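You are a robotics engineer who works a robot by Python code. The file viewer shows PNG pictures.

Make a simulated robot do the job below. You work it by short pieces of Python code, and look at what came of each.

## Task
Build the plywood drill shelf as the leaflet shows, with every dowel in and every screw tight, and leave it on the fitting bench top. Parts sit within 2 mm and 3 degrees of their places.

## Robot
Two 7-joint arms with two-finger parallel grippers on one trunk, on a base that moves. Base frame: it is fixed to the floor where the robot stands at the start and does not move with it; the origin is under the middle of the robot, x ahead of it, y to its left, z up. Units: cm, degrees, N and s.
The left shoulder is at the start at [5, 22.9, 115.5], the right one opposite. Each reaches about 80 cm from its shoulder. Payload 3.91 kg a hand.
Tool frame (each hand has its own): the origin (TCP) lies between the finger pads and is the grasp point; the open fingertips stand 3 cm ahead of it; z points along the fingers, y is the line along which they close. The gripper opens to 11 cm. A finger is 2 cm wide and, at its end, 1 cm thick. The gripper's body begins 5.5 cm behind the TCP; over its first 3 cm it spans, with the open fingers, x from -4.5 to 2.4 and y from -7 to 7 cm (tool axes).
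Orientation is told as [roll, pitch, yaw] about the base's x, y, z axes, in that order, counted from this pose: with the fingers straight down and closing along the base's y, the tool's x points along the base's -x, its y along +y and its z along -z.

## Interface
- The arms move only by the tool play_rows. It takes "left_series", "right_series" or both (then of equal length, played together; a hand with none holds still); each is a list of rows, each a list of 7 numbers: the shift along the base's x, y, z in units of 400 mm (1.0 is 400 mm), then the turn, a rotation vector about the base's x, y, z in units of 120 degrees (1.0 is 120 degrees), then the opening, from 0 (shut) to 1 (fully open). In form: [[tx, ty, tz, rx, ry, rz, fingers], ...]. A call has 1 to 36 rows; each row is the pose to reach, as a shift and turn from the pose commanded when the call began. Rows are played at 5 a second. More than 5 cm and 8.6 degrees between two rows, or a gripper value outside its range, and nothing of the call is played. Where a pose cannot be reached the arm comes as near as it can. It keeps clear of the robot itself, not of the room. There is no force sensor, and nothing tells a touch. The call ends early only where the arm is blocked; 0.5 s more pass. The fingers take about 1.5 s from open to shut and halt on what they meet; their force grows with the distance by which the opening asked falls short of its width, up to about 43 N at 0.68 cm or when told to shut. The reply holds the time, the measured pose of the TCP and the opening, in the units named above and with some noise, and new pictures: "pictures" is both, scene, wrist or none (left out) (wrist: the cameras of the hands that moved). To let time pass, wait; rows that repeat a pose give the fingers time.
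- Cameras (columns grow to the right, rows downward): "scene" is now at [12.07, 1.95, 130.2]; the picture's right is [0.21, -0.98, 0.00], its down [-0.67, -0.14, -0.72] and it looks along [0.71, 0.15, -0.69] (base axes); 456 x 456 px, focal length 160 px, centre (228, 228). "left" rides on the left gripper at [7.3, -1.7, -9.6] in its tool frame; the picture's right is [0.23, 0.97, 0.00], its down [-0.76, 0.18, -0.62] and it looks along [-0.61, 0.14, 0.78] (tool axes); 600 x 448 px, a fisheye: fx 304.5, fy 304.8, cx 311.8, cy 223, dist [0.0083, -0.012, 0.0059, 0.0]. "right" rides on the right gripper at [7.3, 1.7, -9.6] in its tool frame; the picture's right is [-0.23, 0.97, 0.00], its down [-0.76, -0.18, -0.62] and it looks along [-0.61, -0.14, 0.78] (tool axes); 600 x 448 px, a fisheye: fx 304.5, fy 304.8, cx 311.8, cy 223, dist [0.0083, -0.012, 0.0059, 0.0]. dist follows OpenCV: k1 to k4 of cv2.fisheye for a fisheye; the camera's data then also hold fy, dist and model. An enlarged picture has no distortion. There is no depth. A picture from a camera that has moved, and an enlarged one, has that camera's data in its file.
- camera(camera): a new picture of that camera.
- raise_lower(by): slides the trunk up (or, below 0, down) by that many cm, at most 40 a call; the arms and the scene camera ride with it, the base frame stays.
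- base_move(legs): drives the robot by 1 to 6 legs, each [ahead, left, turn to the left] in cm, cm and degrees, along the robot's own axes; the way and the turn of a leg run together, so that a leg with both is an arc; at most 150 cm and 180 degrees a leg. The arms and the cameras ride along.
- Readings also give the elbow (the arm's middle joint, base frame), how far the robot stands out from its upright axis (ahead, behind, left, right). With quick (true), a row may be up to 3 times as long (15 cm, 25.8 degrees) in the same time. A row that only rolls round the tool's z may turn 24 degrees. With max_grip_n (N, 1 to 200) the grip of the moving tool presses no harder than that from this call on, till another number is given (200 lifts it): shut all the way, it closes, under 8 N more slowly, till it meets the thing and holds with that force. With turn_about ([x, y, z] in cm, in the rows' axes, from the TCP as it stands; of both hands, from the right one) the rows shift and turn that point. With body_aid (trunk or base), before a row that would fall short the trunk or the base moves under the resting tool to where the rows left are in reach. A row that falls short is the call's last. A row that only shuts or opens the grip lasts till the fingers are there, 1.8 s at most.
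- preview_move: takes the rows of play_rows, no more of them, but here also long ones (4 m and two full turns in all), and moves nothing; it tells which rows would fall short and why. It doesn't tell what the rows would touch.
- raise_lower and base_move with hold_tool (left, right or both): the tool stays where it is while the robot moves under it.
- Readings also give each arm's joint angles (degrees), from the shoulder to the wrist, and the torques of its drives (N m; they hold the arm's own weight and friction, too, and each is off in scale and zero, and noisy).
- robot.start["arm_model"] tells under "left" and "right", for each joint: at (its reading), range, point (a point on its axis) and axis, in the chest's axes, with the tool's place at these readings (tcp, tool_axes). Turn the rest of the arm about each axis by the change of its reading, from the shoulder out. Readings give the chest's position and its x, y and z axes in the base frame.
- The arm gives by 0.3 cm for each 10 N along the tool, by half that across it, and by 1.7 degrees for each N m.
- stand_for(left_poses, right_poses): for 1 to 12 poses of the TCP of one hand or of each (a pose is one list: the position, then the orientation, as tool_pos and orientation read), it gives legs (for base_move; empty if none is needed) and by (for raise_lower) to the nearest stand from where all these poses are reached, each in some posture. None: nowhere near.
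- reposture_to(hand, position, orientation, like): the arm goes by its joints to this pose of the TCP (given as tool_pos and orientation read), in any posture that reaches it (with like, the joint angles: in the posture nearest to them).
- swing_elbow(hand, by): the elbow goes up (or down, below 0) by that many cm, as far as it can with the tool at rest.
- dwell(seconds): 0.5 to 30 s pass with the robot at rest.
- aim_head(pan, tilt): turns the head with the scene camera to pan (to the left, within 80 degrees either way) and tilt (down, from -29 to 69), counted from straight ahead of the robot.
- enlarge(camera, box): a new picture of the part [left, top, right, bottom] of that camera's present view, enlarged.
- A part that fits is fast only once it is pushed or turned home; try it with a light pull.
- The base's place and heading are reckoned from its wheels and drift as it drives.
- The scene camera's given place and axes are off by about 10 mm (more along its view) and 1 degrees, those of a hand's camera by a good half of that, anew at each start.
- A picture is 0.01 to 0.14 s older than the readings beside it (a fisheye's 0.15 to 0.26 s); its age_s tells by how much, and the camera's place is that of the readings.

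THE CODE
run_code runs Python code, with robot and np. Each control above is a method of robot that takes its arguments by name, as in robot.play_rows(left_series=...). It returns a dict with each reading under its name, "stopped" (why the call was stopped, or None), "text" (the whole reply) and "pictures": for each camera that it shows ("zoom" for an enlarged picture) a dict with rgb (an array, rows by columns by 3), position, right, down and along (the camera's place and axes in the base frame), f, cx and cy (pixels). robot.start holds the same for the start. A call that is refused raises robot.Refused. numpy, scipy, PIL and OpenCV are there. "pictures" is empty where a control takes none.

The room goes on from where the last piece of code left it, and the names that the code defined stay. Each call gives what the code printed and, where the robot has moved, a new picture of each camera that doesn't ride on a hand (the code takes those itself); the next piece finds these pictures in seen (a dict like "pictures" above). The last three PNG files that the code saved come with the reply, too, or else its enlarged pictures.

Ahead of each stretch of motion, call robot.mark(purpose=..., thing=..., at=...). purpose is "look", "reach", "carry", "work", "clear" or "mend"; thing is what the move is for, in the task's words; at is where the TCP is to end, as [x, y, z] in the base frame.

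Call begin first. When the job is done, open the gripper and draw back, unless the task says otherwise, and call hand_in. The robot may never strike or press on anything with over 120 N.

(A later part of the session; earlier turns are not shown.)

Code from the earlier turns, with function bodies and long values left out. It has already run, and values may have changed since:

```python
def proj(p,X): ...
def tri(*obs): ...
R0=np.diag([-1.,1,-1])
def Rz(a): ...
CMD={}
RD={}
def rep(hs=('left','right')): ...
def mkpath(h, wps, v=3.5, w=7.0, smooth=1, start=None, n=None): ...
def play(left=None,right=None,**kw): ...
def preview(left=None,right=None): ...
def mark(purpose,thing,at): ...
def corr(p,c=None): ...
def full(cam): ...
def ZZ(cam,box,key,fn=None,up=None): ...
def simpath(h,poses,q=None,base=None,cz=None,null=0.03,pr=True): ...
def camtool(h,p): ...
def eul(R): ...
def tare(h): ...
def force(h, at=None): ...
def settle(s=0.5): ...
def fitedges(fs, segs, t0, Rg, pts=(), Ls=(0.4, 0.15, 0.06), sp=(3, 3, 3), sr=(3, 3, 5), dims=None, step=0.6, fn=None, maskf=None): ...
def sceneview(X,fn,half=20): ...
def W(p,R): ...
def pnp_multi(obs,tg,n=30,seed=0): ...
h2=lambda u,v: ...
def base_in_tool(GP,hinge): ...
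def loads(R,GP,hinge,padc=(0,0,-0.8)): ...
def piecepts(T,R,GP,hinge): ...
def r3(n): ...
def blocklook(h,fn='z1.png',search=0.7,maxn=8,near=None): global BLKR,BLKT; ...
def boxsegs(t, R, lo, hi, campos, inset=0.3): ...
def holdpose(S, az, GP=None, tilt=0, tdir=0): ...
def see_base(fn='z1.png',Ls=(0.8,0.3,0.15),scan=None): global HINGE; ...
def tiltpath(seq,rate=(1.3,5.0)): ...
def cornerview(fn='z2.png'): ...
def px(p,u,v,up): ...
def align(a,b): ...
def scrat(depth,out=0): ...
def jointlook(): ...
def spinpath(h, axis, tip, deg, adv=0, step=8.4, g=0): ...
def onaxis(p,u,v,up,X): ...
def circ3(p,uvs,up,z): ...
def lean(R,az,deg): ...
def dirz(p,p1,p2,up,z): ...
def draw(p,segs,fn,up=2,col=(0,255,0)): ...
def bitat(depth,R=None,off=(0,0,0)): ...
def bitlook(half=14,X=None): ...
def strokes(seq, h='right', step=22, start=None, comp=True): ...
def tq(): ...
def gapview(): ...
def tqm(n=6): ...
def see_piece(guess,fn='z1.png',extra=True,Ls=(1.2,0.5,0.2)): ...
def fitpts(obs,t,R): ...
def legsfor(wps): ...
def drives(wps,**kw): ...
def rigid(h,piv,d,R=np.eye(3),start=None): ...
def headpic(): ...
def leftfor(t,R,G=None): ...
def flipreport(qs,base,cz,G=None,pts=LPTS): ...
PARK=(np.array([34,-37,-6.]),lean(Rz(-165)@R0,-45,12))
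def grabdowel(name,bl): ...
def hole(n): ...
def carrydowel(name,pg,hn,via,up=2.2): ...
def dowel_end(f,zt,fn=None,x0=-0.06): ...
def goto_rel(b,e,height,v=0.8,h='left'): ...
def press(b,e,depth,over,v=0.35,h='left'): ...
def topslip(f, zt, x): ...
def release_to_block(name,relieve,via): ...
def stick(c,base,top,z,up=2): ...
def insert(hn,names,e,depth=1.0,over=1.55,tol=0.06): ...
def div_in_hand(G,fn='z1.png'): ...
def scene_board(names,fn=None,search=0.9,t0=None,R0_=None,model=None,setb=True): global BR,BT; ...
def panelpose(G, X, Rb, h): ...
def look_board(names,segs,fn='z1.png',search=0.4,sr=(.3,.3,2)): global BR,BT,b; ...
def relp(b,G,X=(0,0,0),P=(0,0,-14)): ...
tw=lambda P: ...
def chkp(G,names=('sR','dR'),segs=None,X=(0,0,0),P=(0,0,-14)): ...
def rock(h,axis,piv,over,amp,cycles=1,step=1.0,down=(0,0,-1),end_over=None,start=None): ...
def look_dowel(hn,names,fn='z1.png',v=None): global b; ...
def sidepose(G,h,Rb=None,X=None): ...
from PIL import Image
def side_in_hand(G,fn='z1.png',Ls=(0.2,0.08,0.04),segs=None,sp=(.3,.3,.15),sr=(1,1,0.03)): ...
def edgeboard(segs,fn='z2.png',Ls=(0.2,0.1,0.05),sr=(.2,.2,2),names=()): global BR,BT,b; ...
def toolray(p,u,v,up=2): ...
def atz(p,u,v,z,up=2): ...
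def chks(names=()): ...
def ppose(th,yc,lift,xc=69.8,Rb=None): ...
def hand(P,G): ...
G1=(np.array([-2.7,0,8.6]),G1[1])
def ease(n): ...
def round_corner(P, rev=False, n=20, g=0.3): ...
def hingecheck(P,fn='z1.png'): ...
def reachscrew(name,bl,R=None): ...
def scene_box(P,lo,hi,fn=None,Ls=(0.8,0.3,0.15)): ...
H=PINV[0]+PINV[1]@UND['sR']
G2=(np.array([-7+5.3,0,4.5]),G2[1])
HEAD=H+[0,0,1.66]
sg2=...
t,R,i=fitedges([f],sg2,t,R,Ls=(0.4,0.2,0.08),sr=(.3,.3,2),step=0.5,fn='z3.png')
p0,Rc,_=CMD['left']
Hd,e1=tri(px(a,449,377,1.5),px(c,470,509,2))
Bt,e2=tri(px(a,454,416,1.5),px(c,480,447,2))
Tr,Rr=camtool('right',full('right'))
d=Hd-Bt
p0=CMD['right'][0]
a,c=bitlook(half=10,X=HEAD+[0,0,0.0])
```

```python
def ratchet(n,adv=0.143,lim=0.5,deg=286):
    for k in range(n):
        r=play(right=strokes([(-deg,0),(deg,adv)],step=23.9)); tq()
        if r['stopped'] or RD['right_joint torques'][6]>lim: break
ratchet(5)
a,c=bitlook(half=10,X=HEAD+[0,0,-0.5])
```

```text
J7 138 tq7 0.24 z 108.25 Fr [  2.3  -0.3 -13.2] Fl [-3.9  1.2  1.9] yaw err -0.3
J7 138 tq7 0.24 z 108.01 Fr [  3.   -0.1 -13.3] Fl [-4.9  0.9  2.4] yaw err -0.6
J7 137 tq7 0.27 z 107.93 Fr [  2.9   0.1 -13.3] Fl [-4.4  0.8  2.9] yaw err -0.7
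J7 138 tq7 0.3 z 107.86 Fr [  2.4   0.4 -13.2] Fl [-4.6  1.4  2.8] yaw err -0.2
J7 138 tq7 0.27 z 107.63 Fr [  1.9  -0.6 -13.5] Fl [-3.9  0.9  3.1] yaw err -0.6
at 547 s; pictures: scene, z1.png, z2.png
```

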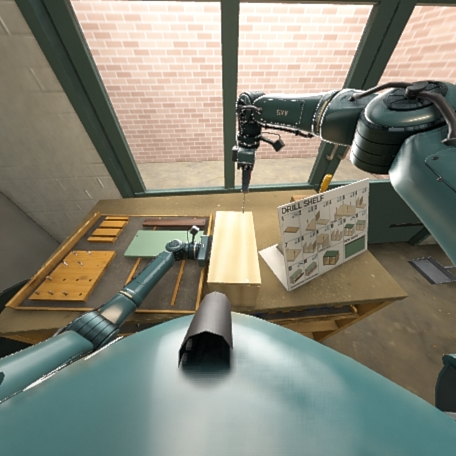

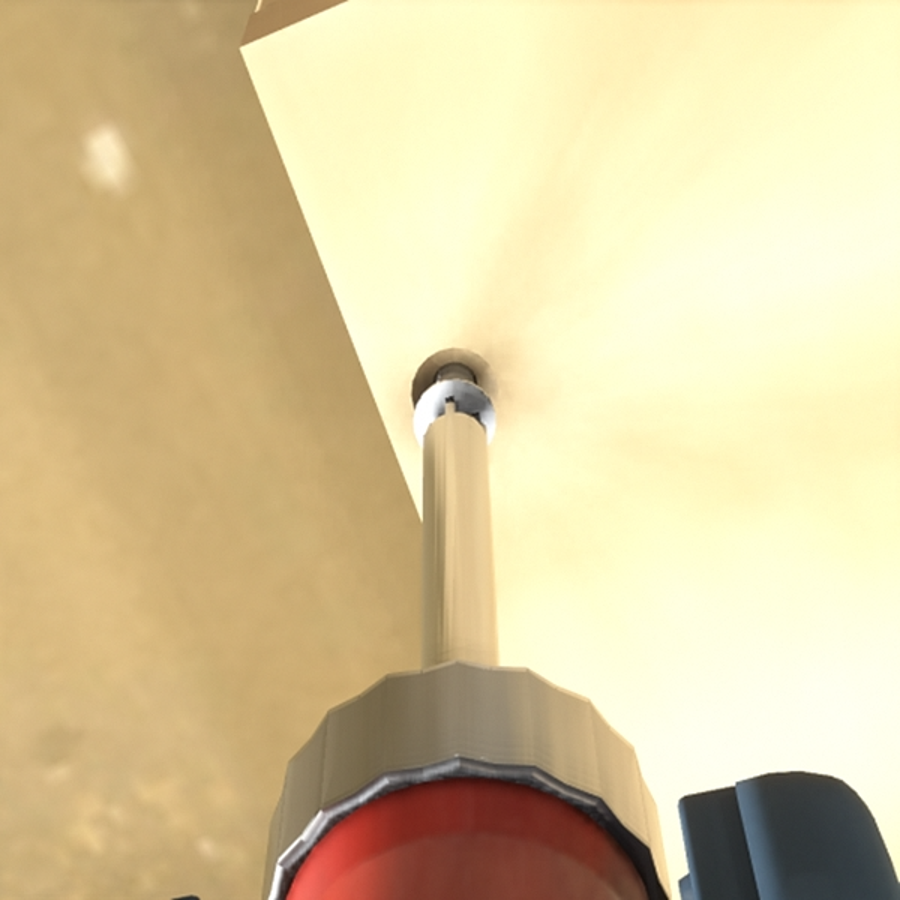

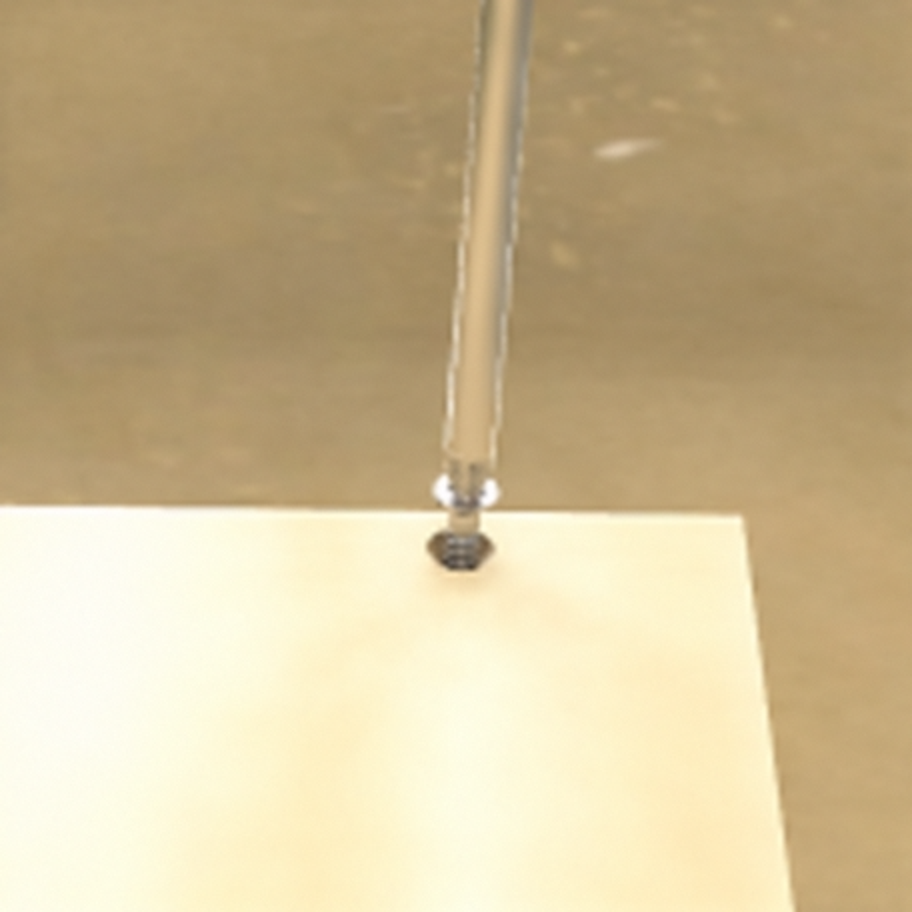

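```python
ratchet(5,adv=0.27,lim=0.52)
a,c=bitlook(half=7,X=HEAD+[0,0,-1.3])
```

```text
J7 138 tq7 0.38 z 107.54 Fr [  2.9   0.1 -14.9] Fl [-3.8  1.   3. ] yaw err -0.5
J7 138 tq7 0.39 z 107.41 Fr [  3.3   0.4 -16.7] Fl [-3.7  0.6  2.9] yaw err -0.5
J7 138 tq7 0.49 z 107.23 Fr [  3.5   0.  -17.9] Fl [-4.6  0.6  3.4] yaw err -0.7
J7 138 tq7 0.56 z 107.01 Fr [  3.9  -0.  -21. ] Fl [-5.2  0.8  3.9] yaw err -0.7
at 569 s; pictures: scene, z1.png, z2.png
```

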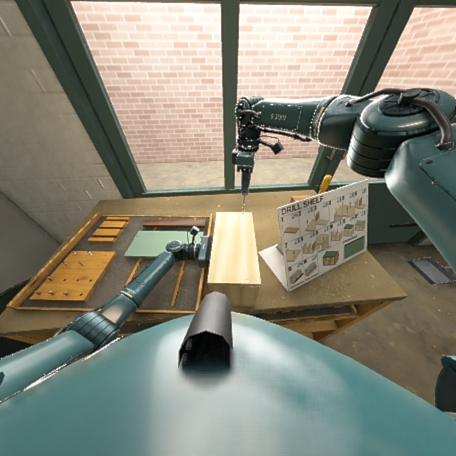

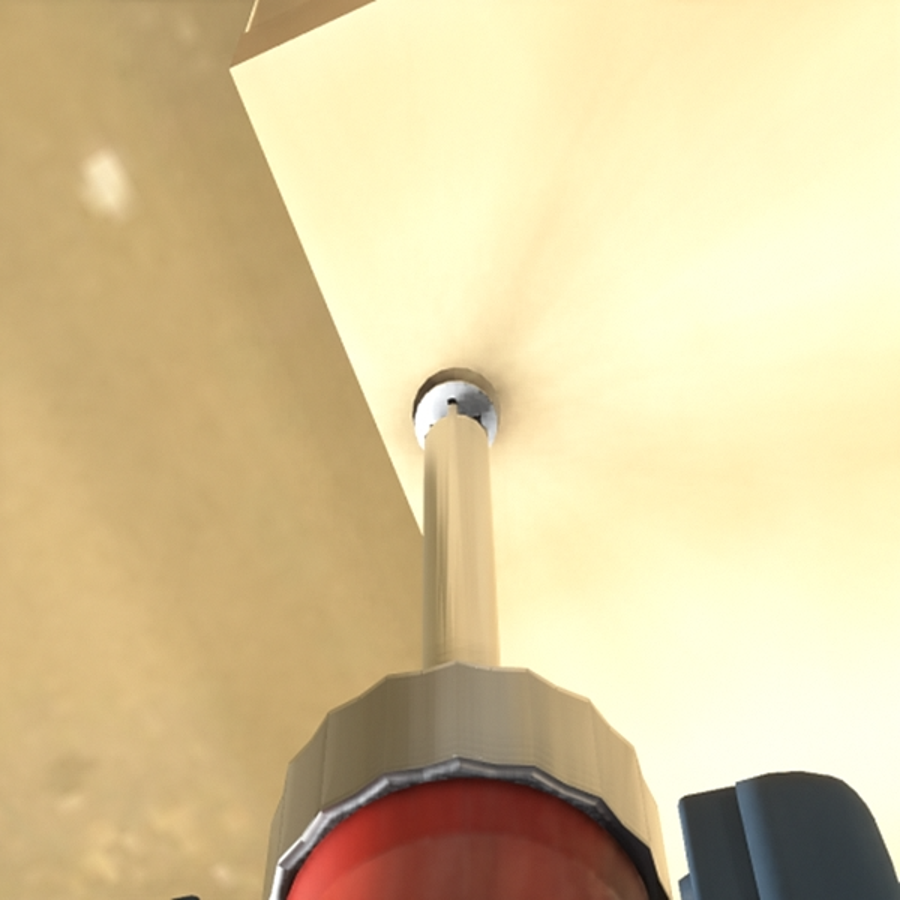

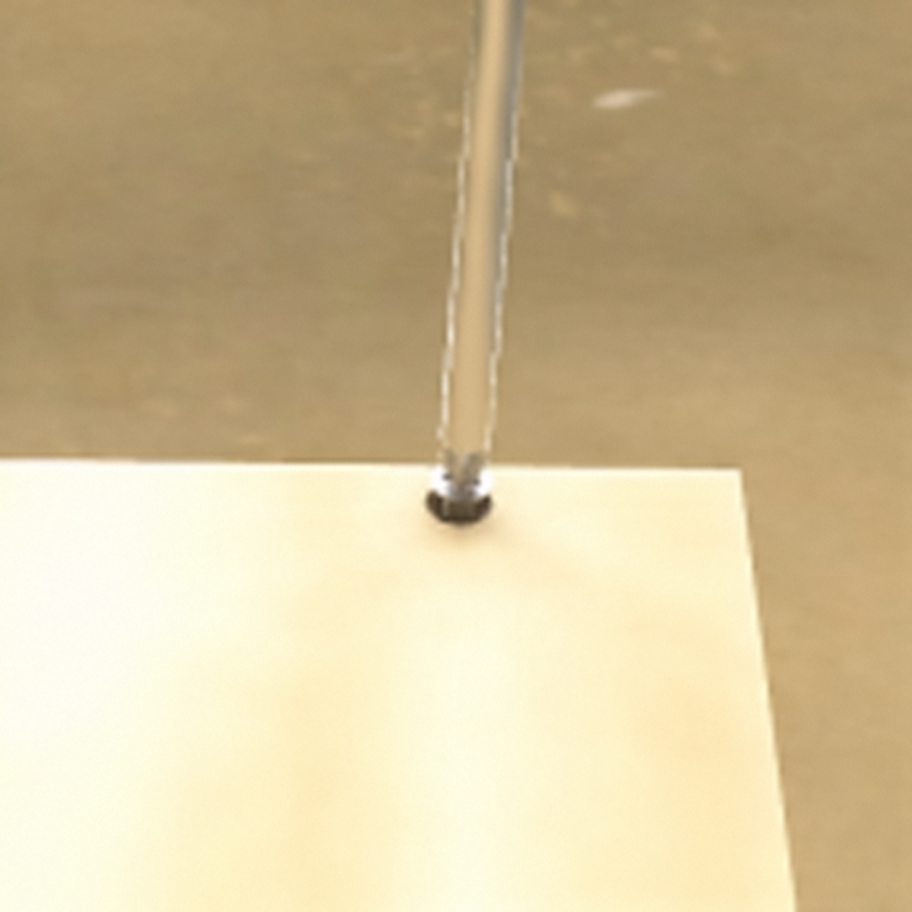

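```python
ratchet(1,adv=0.45)
a=ZZ('right',[296,96,336,136],'r1','z1.png',1.5); fs=full('scene'); u,v=proj(corr(fs),H)[0]; c=ZZ('scene',[u-7,v-7,u+7,v+7],'s1','z2.png',2)
Tr,Rr=camtool('right',full('right')); print([((proj(corr(a),Tr+Rr@np.array([0.04+0.4,0,13.36+dz]))[0]+.5)*1.5).round(0) for dz in (0,0.1,0.2,0.3)])
```

```text
J7 137 tq7 0.44 z 107.01 Fr [  4.1   0.9 -25.3] Fl [-5.6  0.7  3.9] yaw err -0.8
[array([446., 361.]), array([446., 356.]), array([446., 352.]), array([445., 347.])]
at 574 s; pictures: scene, z1.png, z2.png
```

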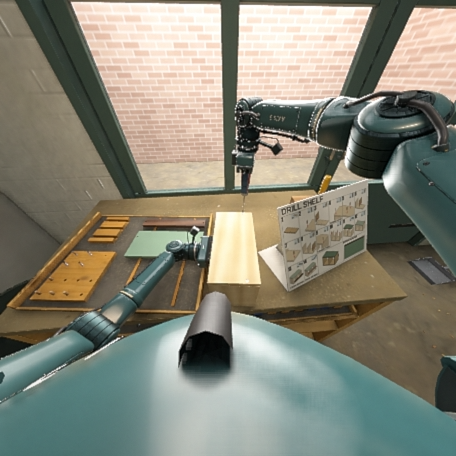

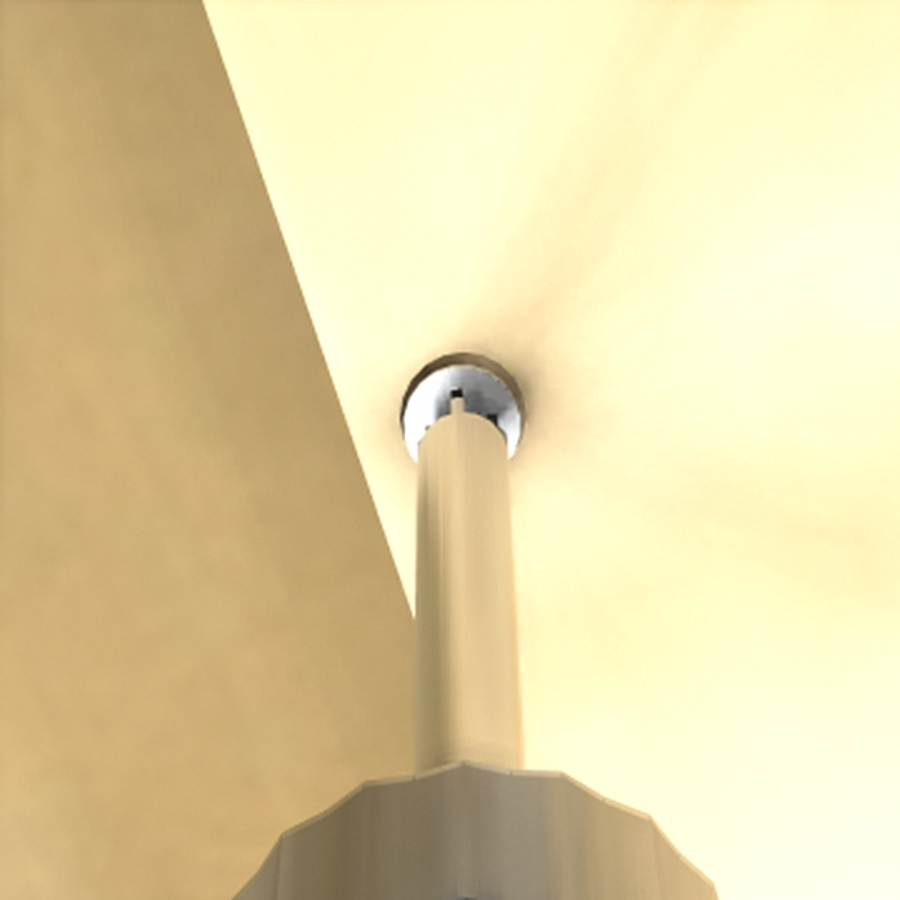

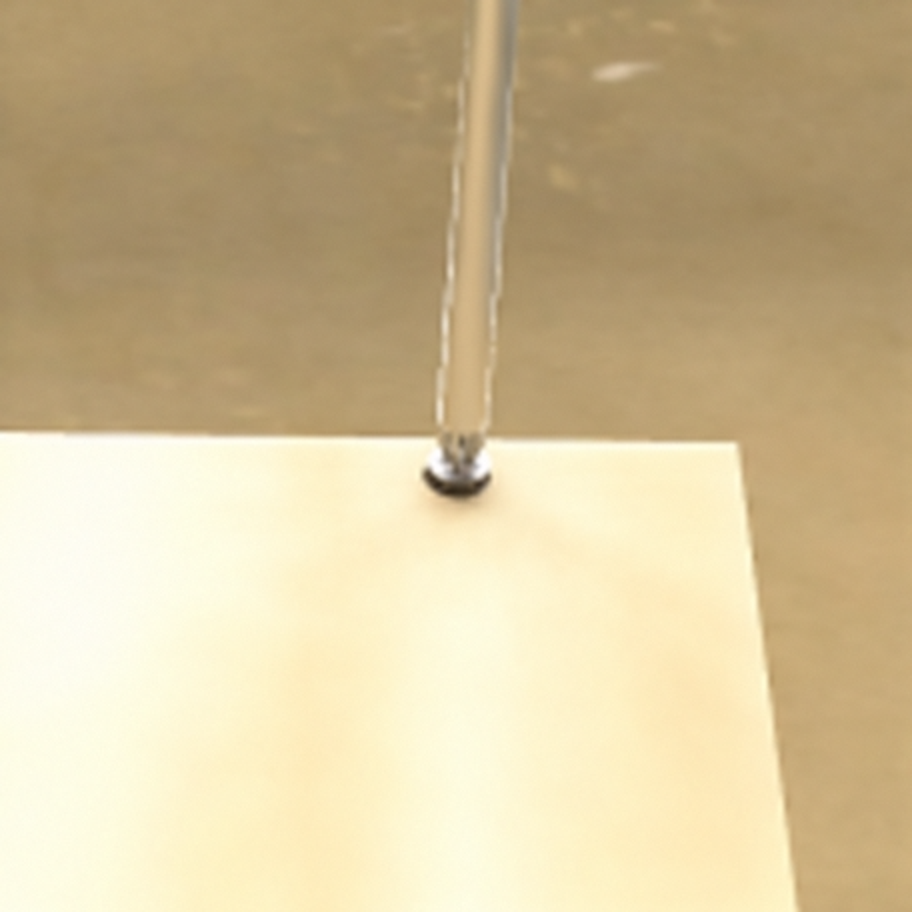

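```python
def snug(maxdeg,stepdeg=24,lim=1.0):
    done=0
    while done<maxdeg:
        if RD['right_joint angles'][6]+stepdeg>146: play(right=strokes([(-200,0)],step=23.9))
        T7=RD['right_joint torques'][6]; d=stepdeg if T7<0.7 else 8
        r=play(right=strokes([(d,d*0.0005)],step=12)); done+=d; tq()
        if r['stopped'] or RD['right_joint torques'][6]>lim: break
play(right=strokes([(-286,0),(0,0.3),(215,0.11)],step=23.9)); tq()
if RD['right_joint torques'][6]<0.7: snug(72)
a=ZZ('right',[296,96,336,136],'r1','z1.png',1.5); fs=full('scene'); u,v=proj(corr(fs),H)[0]; c=ZZ('scene',[u-7,v-7,u+7,v+7],'s1','z2.png',2)
```

```text
J7 68 tq7 0.56 z 106.85 Fr [  3.9   1.2 -30.4] Fl [-6.   0.9  4.8] yaw err -0.6
J7 91 tq7 0.58 z 106.84 Fr [  4.5   1.  -30. ] Fl [-6.   0.9  4.8] yaw err -0.8
J7 115 tq7 0.46 z 106.83 Fr [  4.3   1.  -30. ] Fl [-6.2  1.   5. ] yaw err -0.6
J7 138 tq7 0.61 z 106.9 Fr [  4.4   0.3 -29.5] Fl [-5.7  1.2  4.8] yaw err -0.9
at 581 s; pictures: scene, z1.png, z2.png
```

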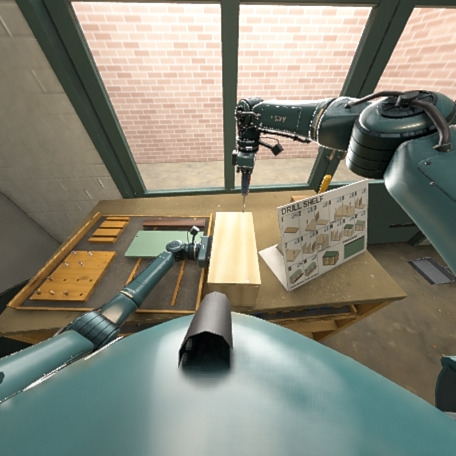

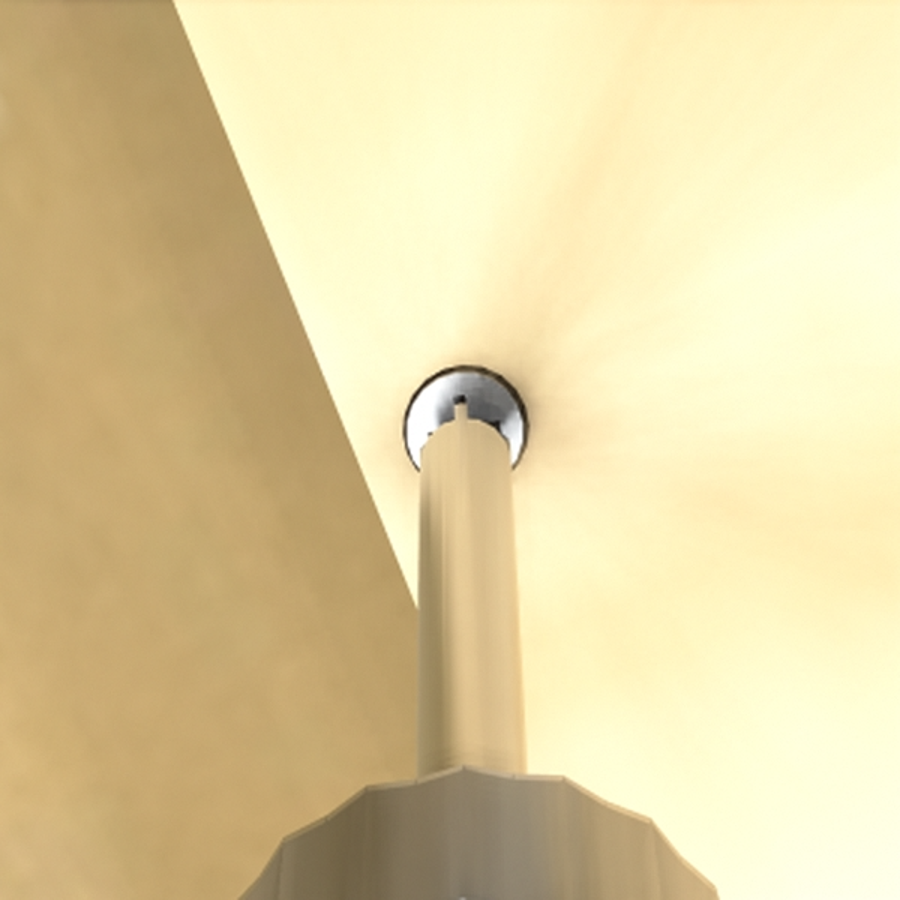

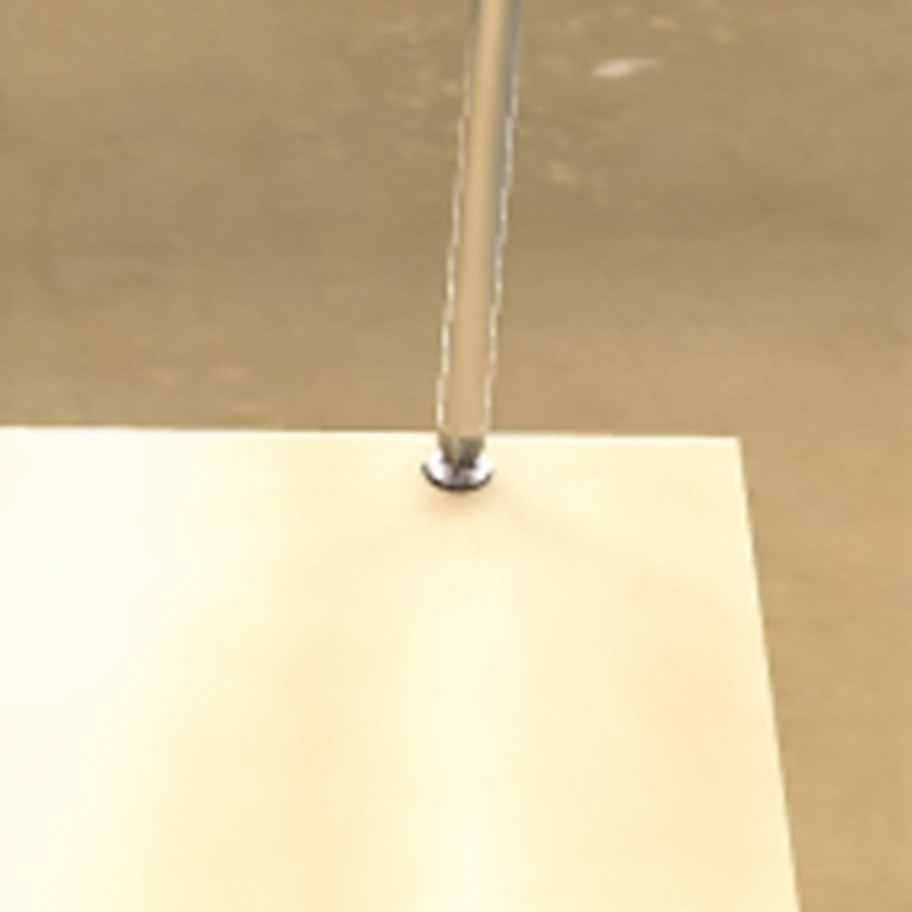

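```python
snug(192,stepdeg=20)
a=ZZ('right',[296,96,336,136],'r1','z1.png',1.5); fs=full('scene'); u,v=proj(corr(fs),H)[0]; c=ZZ('scene',[u-7,v-7,u+7,v+7],'s1','z2.png',2)
```

```text
J7 -40 tq7 0.63 z 106.88 Fr [  4.2   0.8 -30.4] Fl [-6.5  1.5  5. ] yaw err -0.8
J7 -20 tq7 0.57 z 106.87 Fr [  4.3   0.4 -29.8] Fl [-6.1 -0.   4.4] yaw err -0.8
J7 1 tq7 0.62 z 106.86 Fr [  3.3  -0.1 -29.9] Fl [-6.3  0.9  4.7] yaw err -0.8
J7 21 tq7 0.63 z 106.85 Fr [  3.6   0.6 -31.7] Fl [-6.2  0.3  4.8] yaw err -0.9
J7 40 tq7 0.42 z 106.84 Fr [  3.1   0.5 -30. ] Fl [-5.8 -0.2  4.7] yaw err -0.8
J7 60 tq7 0.6 z 106.72 Fr [  4.    0.7 -30.4] Fl [-5.6 -0.2  4.4] yaw err -1.0
J7 80 tq7 0.49 z 106.71 Fr [  3.7   0.8 -29.8] Fl [-5.4  0.6  4.3] yaw err -0.9
J7 99 tq7 0.56 z 106.7 Fr [  5.    1.5 -31.4] Fl [-6.2 -0.1  4.5] yaw err -0.8
J7 119 tq7 0.57 z 106.69 Fr [  4.7   1.8 -29.9] Fl [-6.   0.7  4.7] yaw err -0.8
J7 139 tq7 0.6 z 106.8 Fr [  4.1   1.1 -30.1] Fl [-6.1  0.8  4.7] yaw err -1.0
at 591 s; pictures: scene, z1.png, z2.png
```

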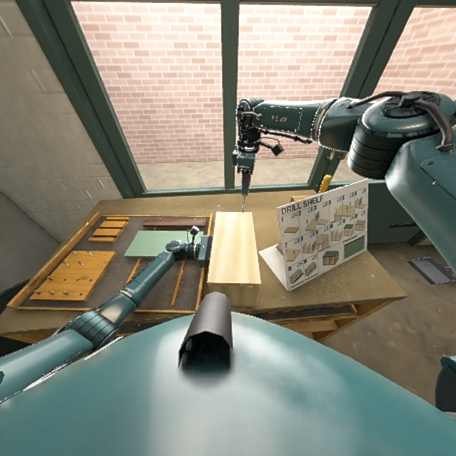

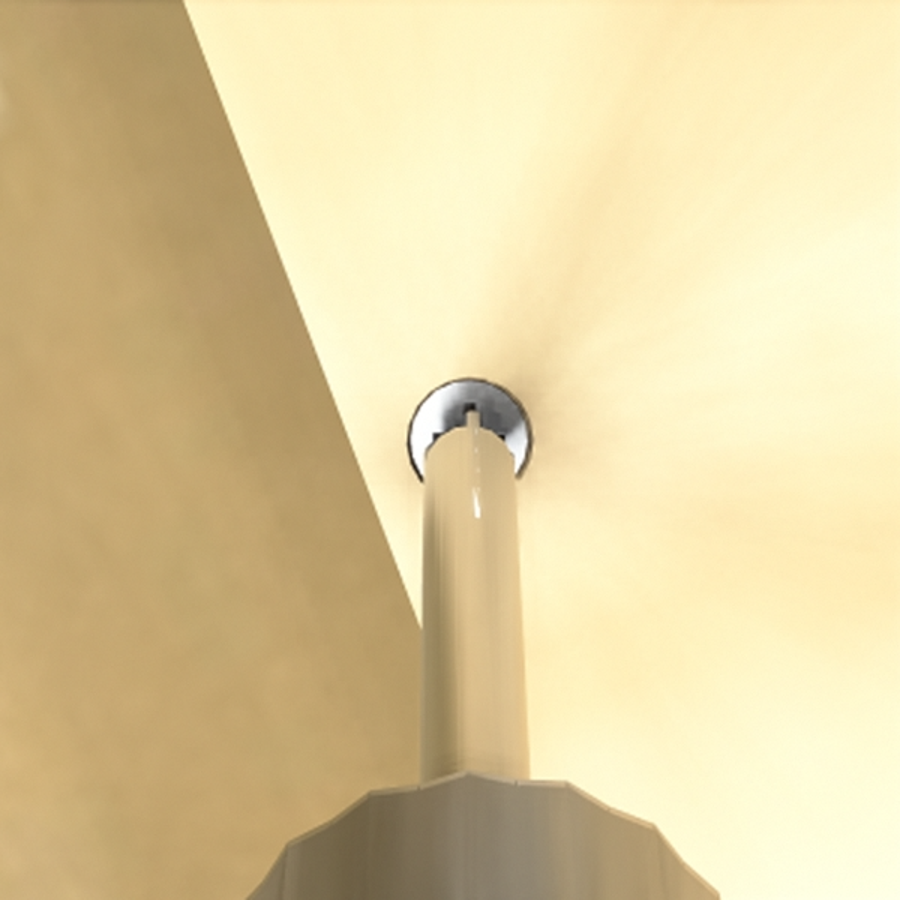

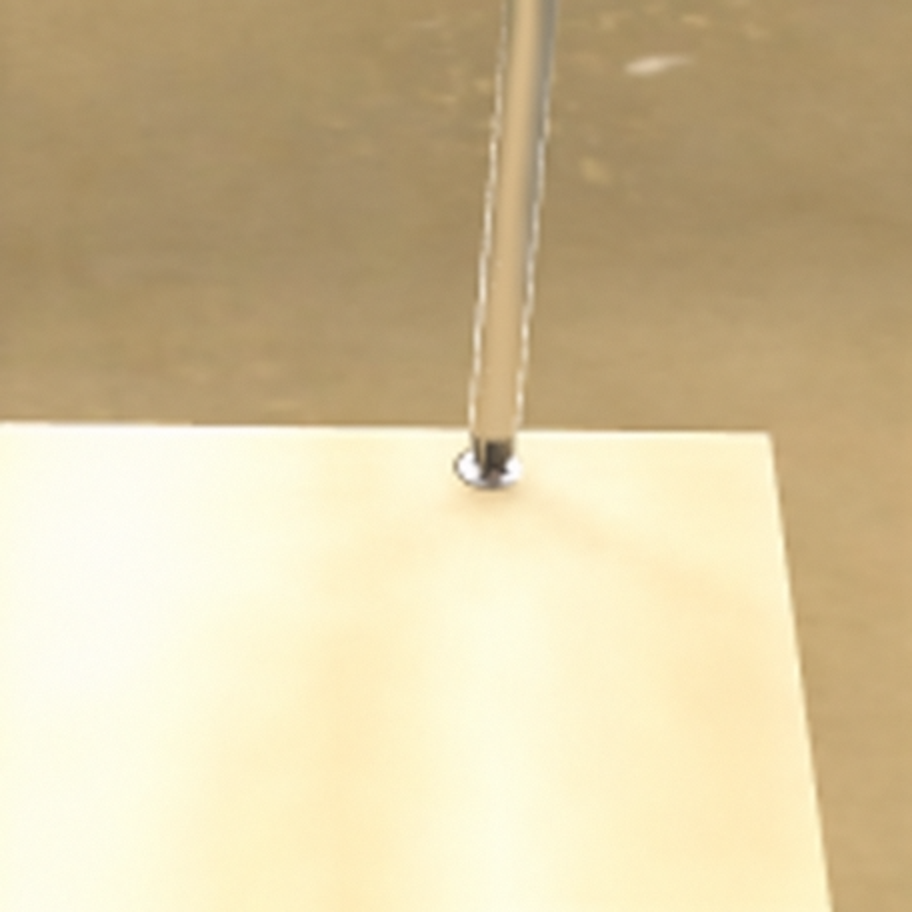

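```python
def snug(maxdeg,stepdeg=24,lim=1.0):
    done=0
    while done<maxdeg:
        if RD['right_joint angles'][6]+stepdeg>146: play(right=strokes([(-186,0)],step=23.9))
        T7=RD['right_joint torques'][6]; d=stepdeg if T7<0.75 else 6
        r=play(right=strokes([(d,d*0.0005)],step=12)); done+=d; tq()
        if r['stopped'] or RD['right_joint torques'][6]>lim: break
snug(180,stepdeg=20)
a=ZZ('right',[296,96,336,136],'r1','z1.png',1.5); fs=full('scene'); u,v=proj(corr(fs),H)[0]; c=ZZ('scene',[u-7,v-7,u+7,v+7],'s1','z2.png',2)
```

```text
J7 -25 tq7 0.67 z 106.79 Fr [  4.3   1.  -31.8] Fl [-5.7 -0.4  4.4] yaw err -0.8
J7 -6 tq7 0.61 z 106.78 Fr [  2.9   0.5 -31.3] Fl [-6.   0.3  4.3] yaw err -0.9
J7 14 tq7 0.7 z 106.77 Fr [  3.6   0.3 -31.5] Fl [-6.7  0.2  4.7] yaw err -1.1
J7 33 tq7 1.33 z 106.76 Fr [  2.5   0.4 -31.2] Fl [-6.1 -0.5  4.6] yaw err -1.8
at 596 s; pictures: scene, z1.png, z2.png
```

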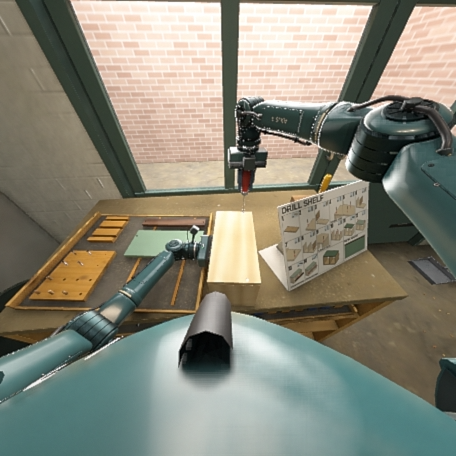

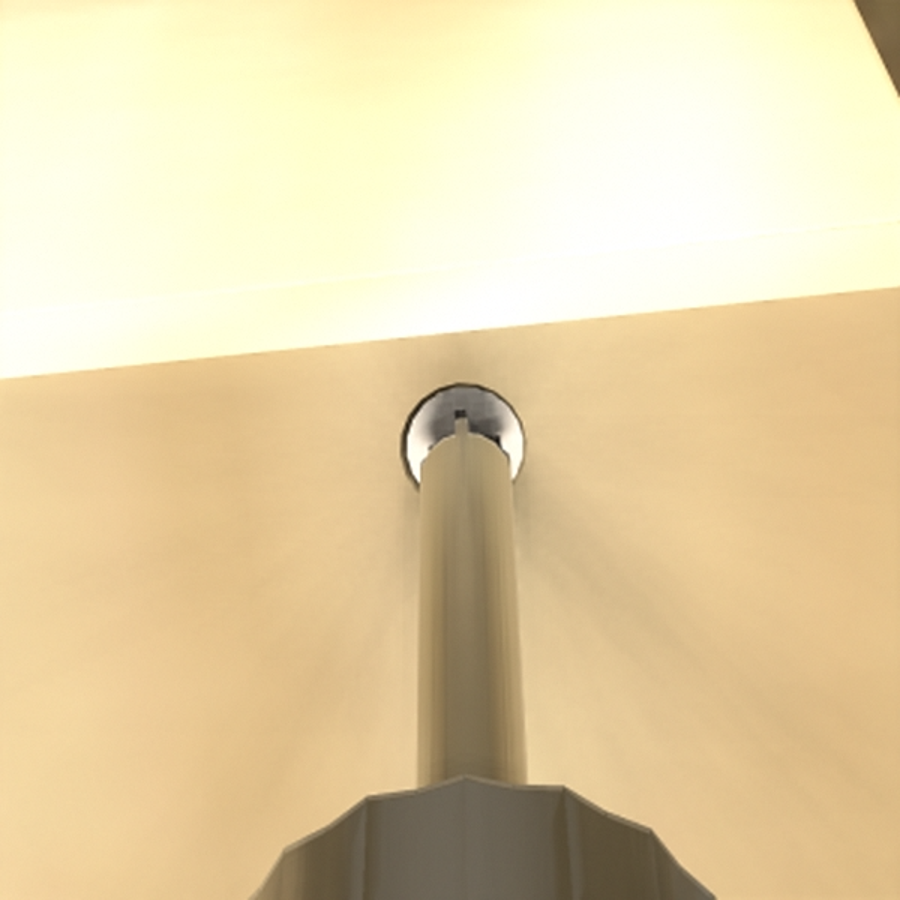

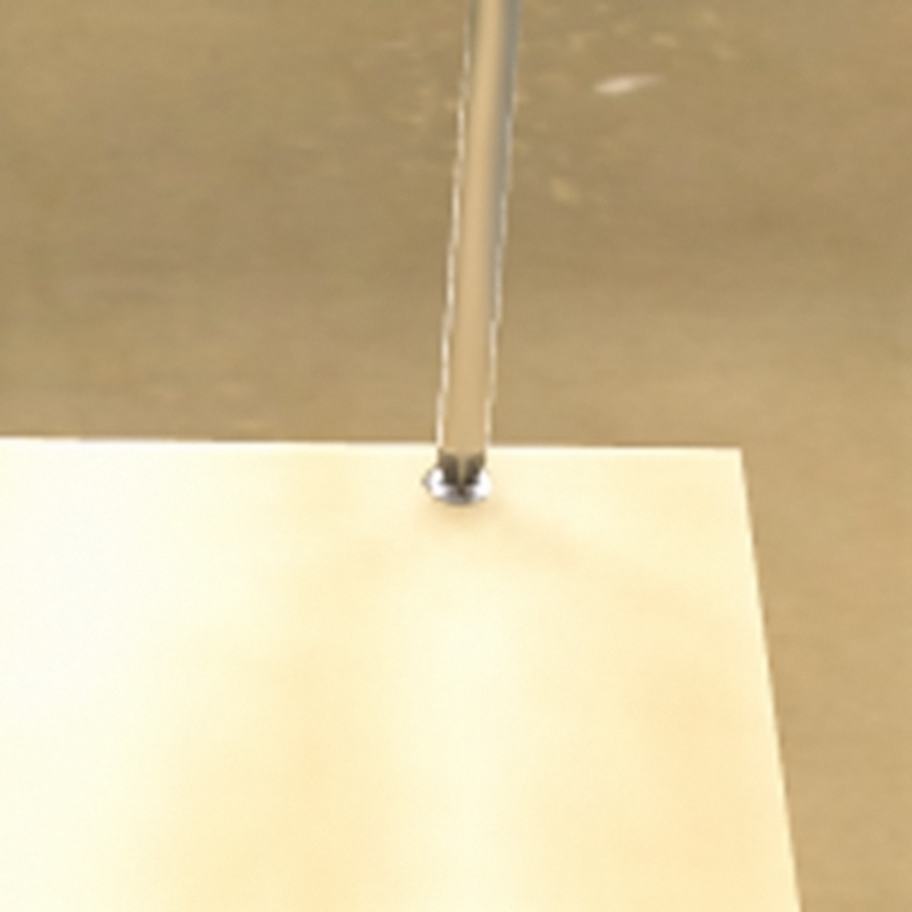

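```python
print('before',[RD['right_joint torques'][6]]); play(right=strokes([(0,0.25),(3,0)],step=3)); settle(); tq()
a2=ZZ('right',[296,96,336,136],'r1','z1.png',1.5)
```

```text
before [1.33]
J7 36 tq7 1.03 z 106.76 Fr [  2.8  -0.5 -34.1] Fl [-7.1  0.4  5.2] yaw err -2.0
at 597 s; pictures: scene, z1.png
```

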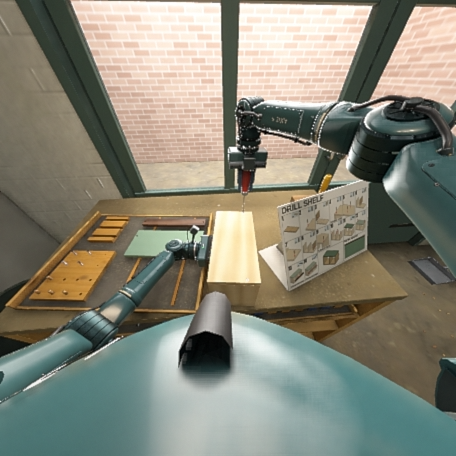

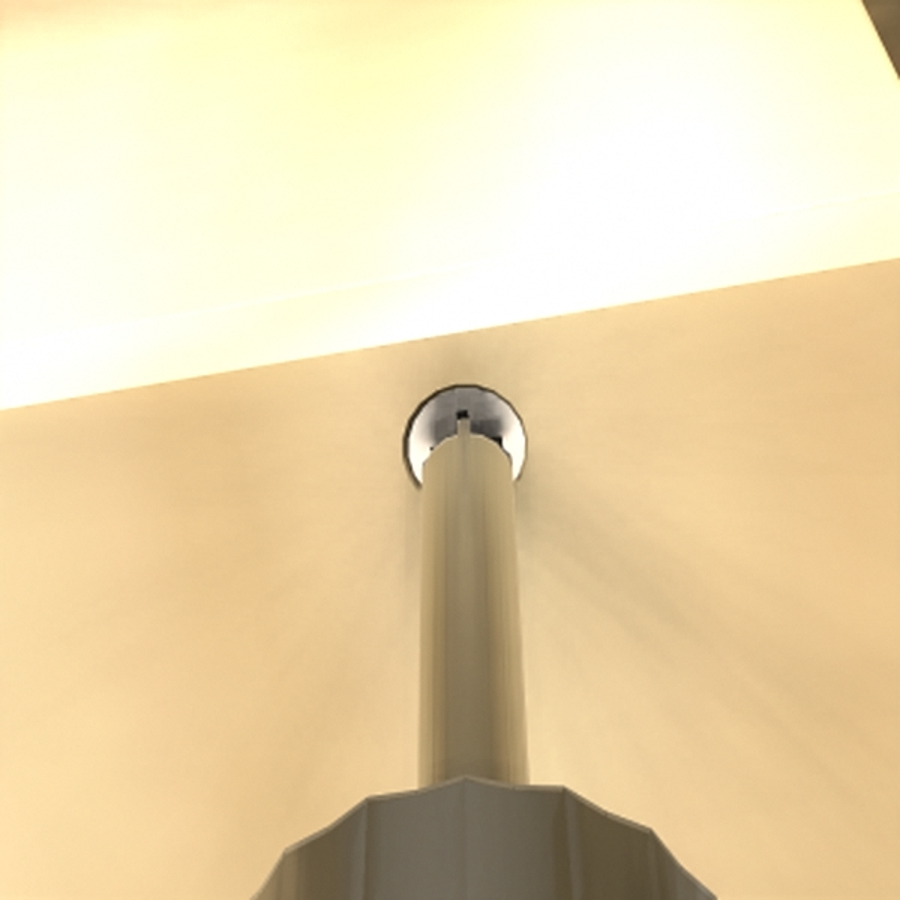

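```python
p0,Rc,_=CMD['right']; pk,Rk=W(*PARK); mark('clear','screw',pk)
pr=mkpath('right',[(p0+[0,0,1.9],Rc@Rz(-6),0,0.8),(p0+[0,0,4.5],None,0,1.5),(np.array([64,-18.5,113.5]),Rz(-165)@R0,0),(pk,Rk,0)],v=4.2,w=7)
o=simpath('right',pr[::4]); tx=preview(right=pr); print(tx)
if 'every row' in tx: play(right=pr); settle(); rep()
fs=full('scene'); u,v=proj(corr(fs),H)[0]; c=ZZ('scene',[u-7,v-7,u+7,v+7],'s1','z2.png',2)
f=full('left'); T,Rt=camtool('left',f); t,R,i=fitedges([f],sg2,t,R,Ls=(0.4,0.2,0.08),sr=(.3,.3,2),step=0.5); print(i['inl'],list(i['per'].values())); print('TCP in piece',R.T@(T-t),eul((R.T@Rt)@G2[1].T),t,force('left'))
```

```text
right [ 83.  -14.1 104.9] [  99.    6. -101.   45.  -76.   89.   38.] e 0.00 0.0 elbow [ 59. -33. 124.]
right [ 81.8 -14.4 109.3] [103.   8. -98.  49. -76.  93.  35.] e 0.00 0.0 elbow [ 59. -34. 126.]
right [ 66.5 -17.9 112.9] [112.  30. -95.  99. -70.  93.  58.] e 0.00 0.0 elbow [ 55. -46. 130.]
right [ 61.4 -32.  113.5] [115.  57. -93. 120. -75. 100.  51.] e 0.00 0.0 elbow [ 47. -57. 127.]
right [ 58.6 -46.  113.5] [109.  83. -83. 126. -85. 109.  28.] e 0.00 0.0 elbow [ 36. -64. 122.]
every row is in reach
t 601.5 stopped None base [22.17, -11.36, 3.9] chest z 119.84
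left [68.52 -9.28 87.56] [131.7, 89.7, -136.9] w 1.5 err [ 0.04  0.13 -0.04] [-0.21  0.22 -0.32] 
    q [25.8, 13.2, -33.4, 66.0, 117.5, -69.1, 82.3] elbow [39.77, 18.64, 93.0]
right [ 58.53 -46.08 113.64] [10.3, 6.1, -160.4] w 2.67 err [-0.08 -0.12  0.13] [ 0.17 -0.08  0.17] 
    q [127.3, 82.8, -102.7, 126.4, -83.9, 106.2, 27.2] elbow [35.83, -64.33, 122.8]
0.9841269841269841 [(20, 0.006), (19, -0.008), (47, -0.001), (11, 0.001), (11, -0.003), (9, -0.015), (9, 0.012)]
TCP in piece [-1.735  0.001  4.558] [ 0.157  0.211 -0.092] [ 68.572 -11.064  92.112] [ 1.849 -1.086  1.004]
at 601 s; pictures: scene, z2.png
```

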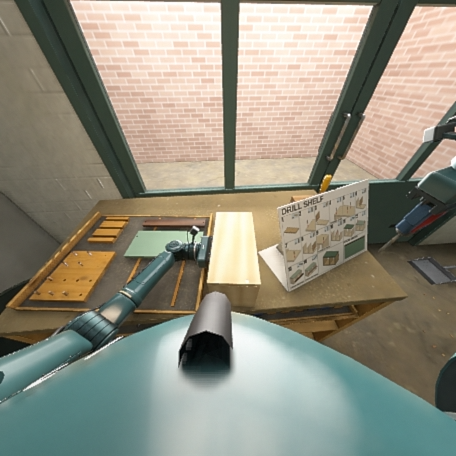

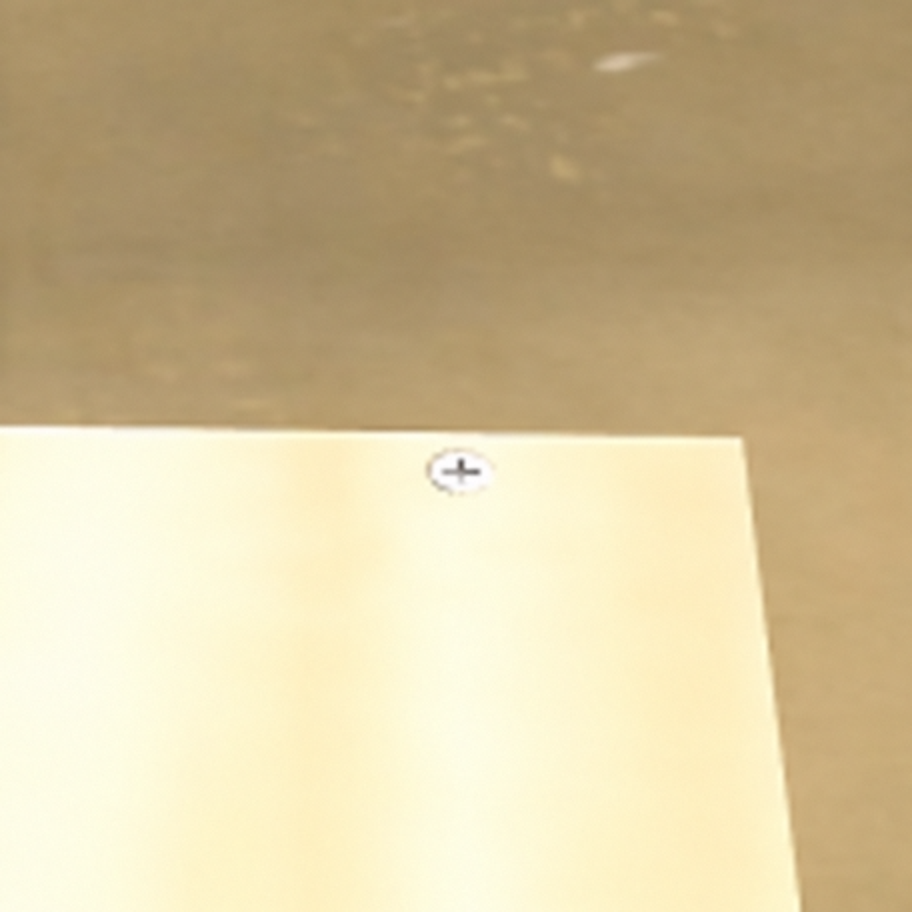

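```python
G2=(np.array([-1.735,0,4.56]),G2[1]); RB=Rz(91.7); XC=68.5
P90=ppose(90,-11.1,0,XC,RB); mark('carry','shelf (turn back)',hand(P90,G2)[0]); tare('left')
path=mkpath('left',[list(hand(ppose(180,-11.1,1.3,XC,RB),G2))+[0]],v=0.7)
path+=[list(hand(ppose(180-90*s,-11.1,1.4-0.5*s,XC,RB),G2))+[0] for s in ease(20)]
path+=mkpath('left',[list(hand(ppose(90,-11.1,-0.4,XC,RB),G2))+[0]],v=0.4,start=path[-1])
tx=preview(left=path); print(tx)
if 'every row' in tx: play(left=path); settle(); rep(('left',)); print(force('left'))
f=full('left'); Image.fromarray(f['rgb']).save('z1.png'); sceneview(np.array([69,-15,92]),'z2.png',half=45)
```

```text
every row is in reach
t 607.7 stopped None base [22.17, -11.36, 3.9] chest z 119.86
left [ 68.76 -12.7   86.81] [0.0, 0.2, 91.8] w 1.5 err [0.21 0.09 0.51] [-0.2  -0.01  0.1 ] 
    q [62.2, 2.6, -76.8, 72.7, 60.1, -91.8, 154.1] elbow [53.07, 13.08, 105.65]
[ 4.351 -2.98  -0.487]
at 608 s; pictures: scene, z1.png, z2.png
```

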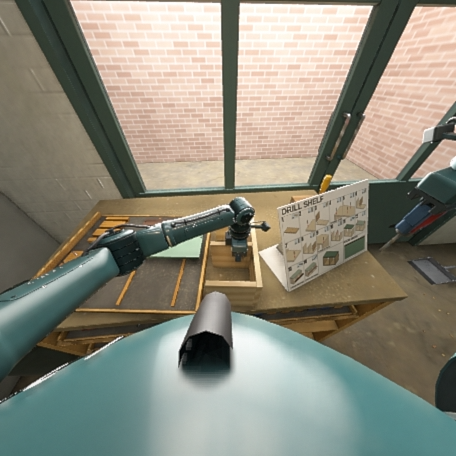

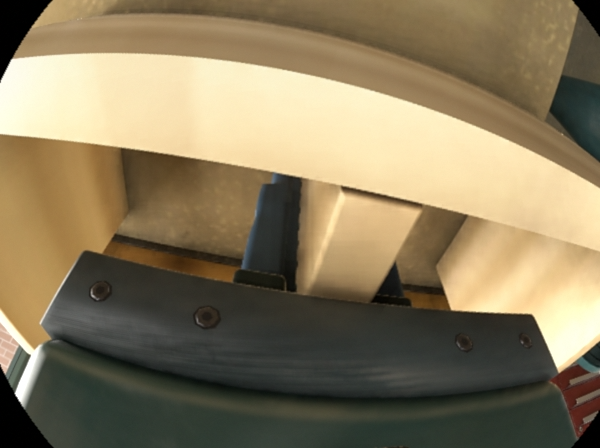

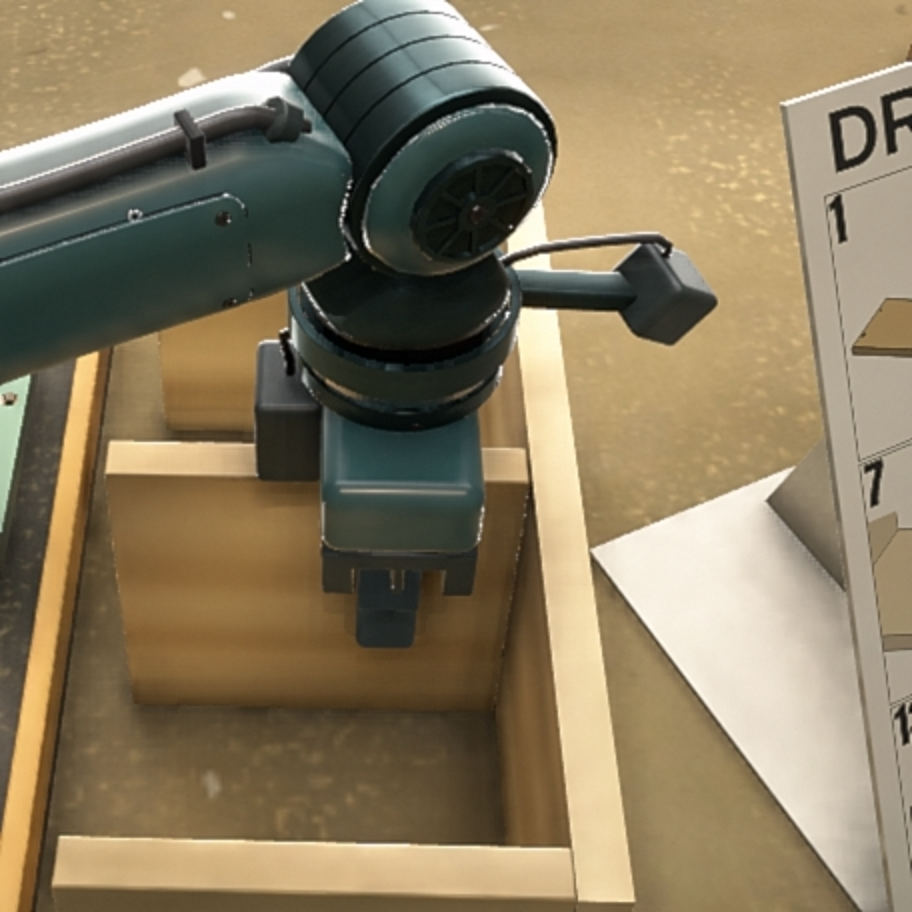

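```python
P90=ppose(90,-11.02,0,68.65,RB); p0,Rc,_=CMD['left']; mark('reach','shelf (divider)',hand(P90,G1)[0])
path=[[p0+[0,0,0.25],Rc,0.15],[p0+[0.05,0,0.45],Rc,0.28]]+round_corner(P90,rev=True,n=18)
path[-1][2]=0.25; path[-2][2]=0.27
play(left=path); settle(); rep(('left',))
f=full('left'); T,Rt=camtool('left',f)
SG1={'left':[((-7,-12,0),(-7,-1.5,0)),((-7,1.5,0),(-7,12,0)),((-6.5,-13.5,0),(6.5,-13.5,0)),((-6.5,13.5,0),(6.5,13.5,0)),((7,-13,0),(7,-6,0)),((7,13,0),(7,10,0)),((-7,-13.53,0.5),(-7,-13.53,4)),((-7,13.53,0.5),(-7,13.53,6))]}
t,R,i=fitedges([f],SG1,*P90,Ls=(0.4,0.2,0.08),sr=(.5,.5,2),step=0.5,fn='z1.png'); print(i['inl'],list(i['per'].values())); print('TCP in piece',R.T@(T-t),eul((R.T@Rt)@G1[1].T))
```

```text
t 612.9 stopped None base [22.17, -11.36, 3.9] chest z 119.63
left [68.59 -8.53 87.62] [176.7, 89.6, -91.8] w 2.73 err [ 0.01  0.14 -0.05] [-0.4   0.01 -0.2 ] 
    q [26.5, 14.9, -34.9, 66.1, 120.1, -68.6, 81.5] elbow [39.93, 19.45, 93.49]
0.6511627906976745 [(21, -0.02), (20, 0.033), (26, -0.003), (26, -0.001), (14, -0.001), (4, 0.146), (7, 0.013), (11, -0.001)]
TCP in piece [-2.601 -0.001  8.621] [ 0.033  0.135 -0.547]
at 613 s; pictures: scene, z1.png
```

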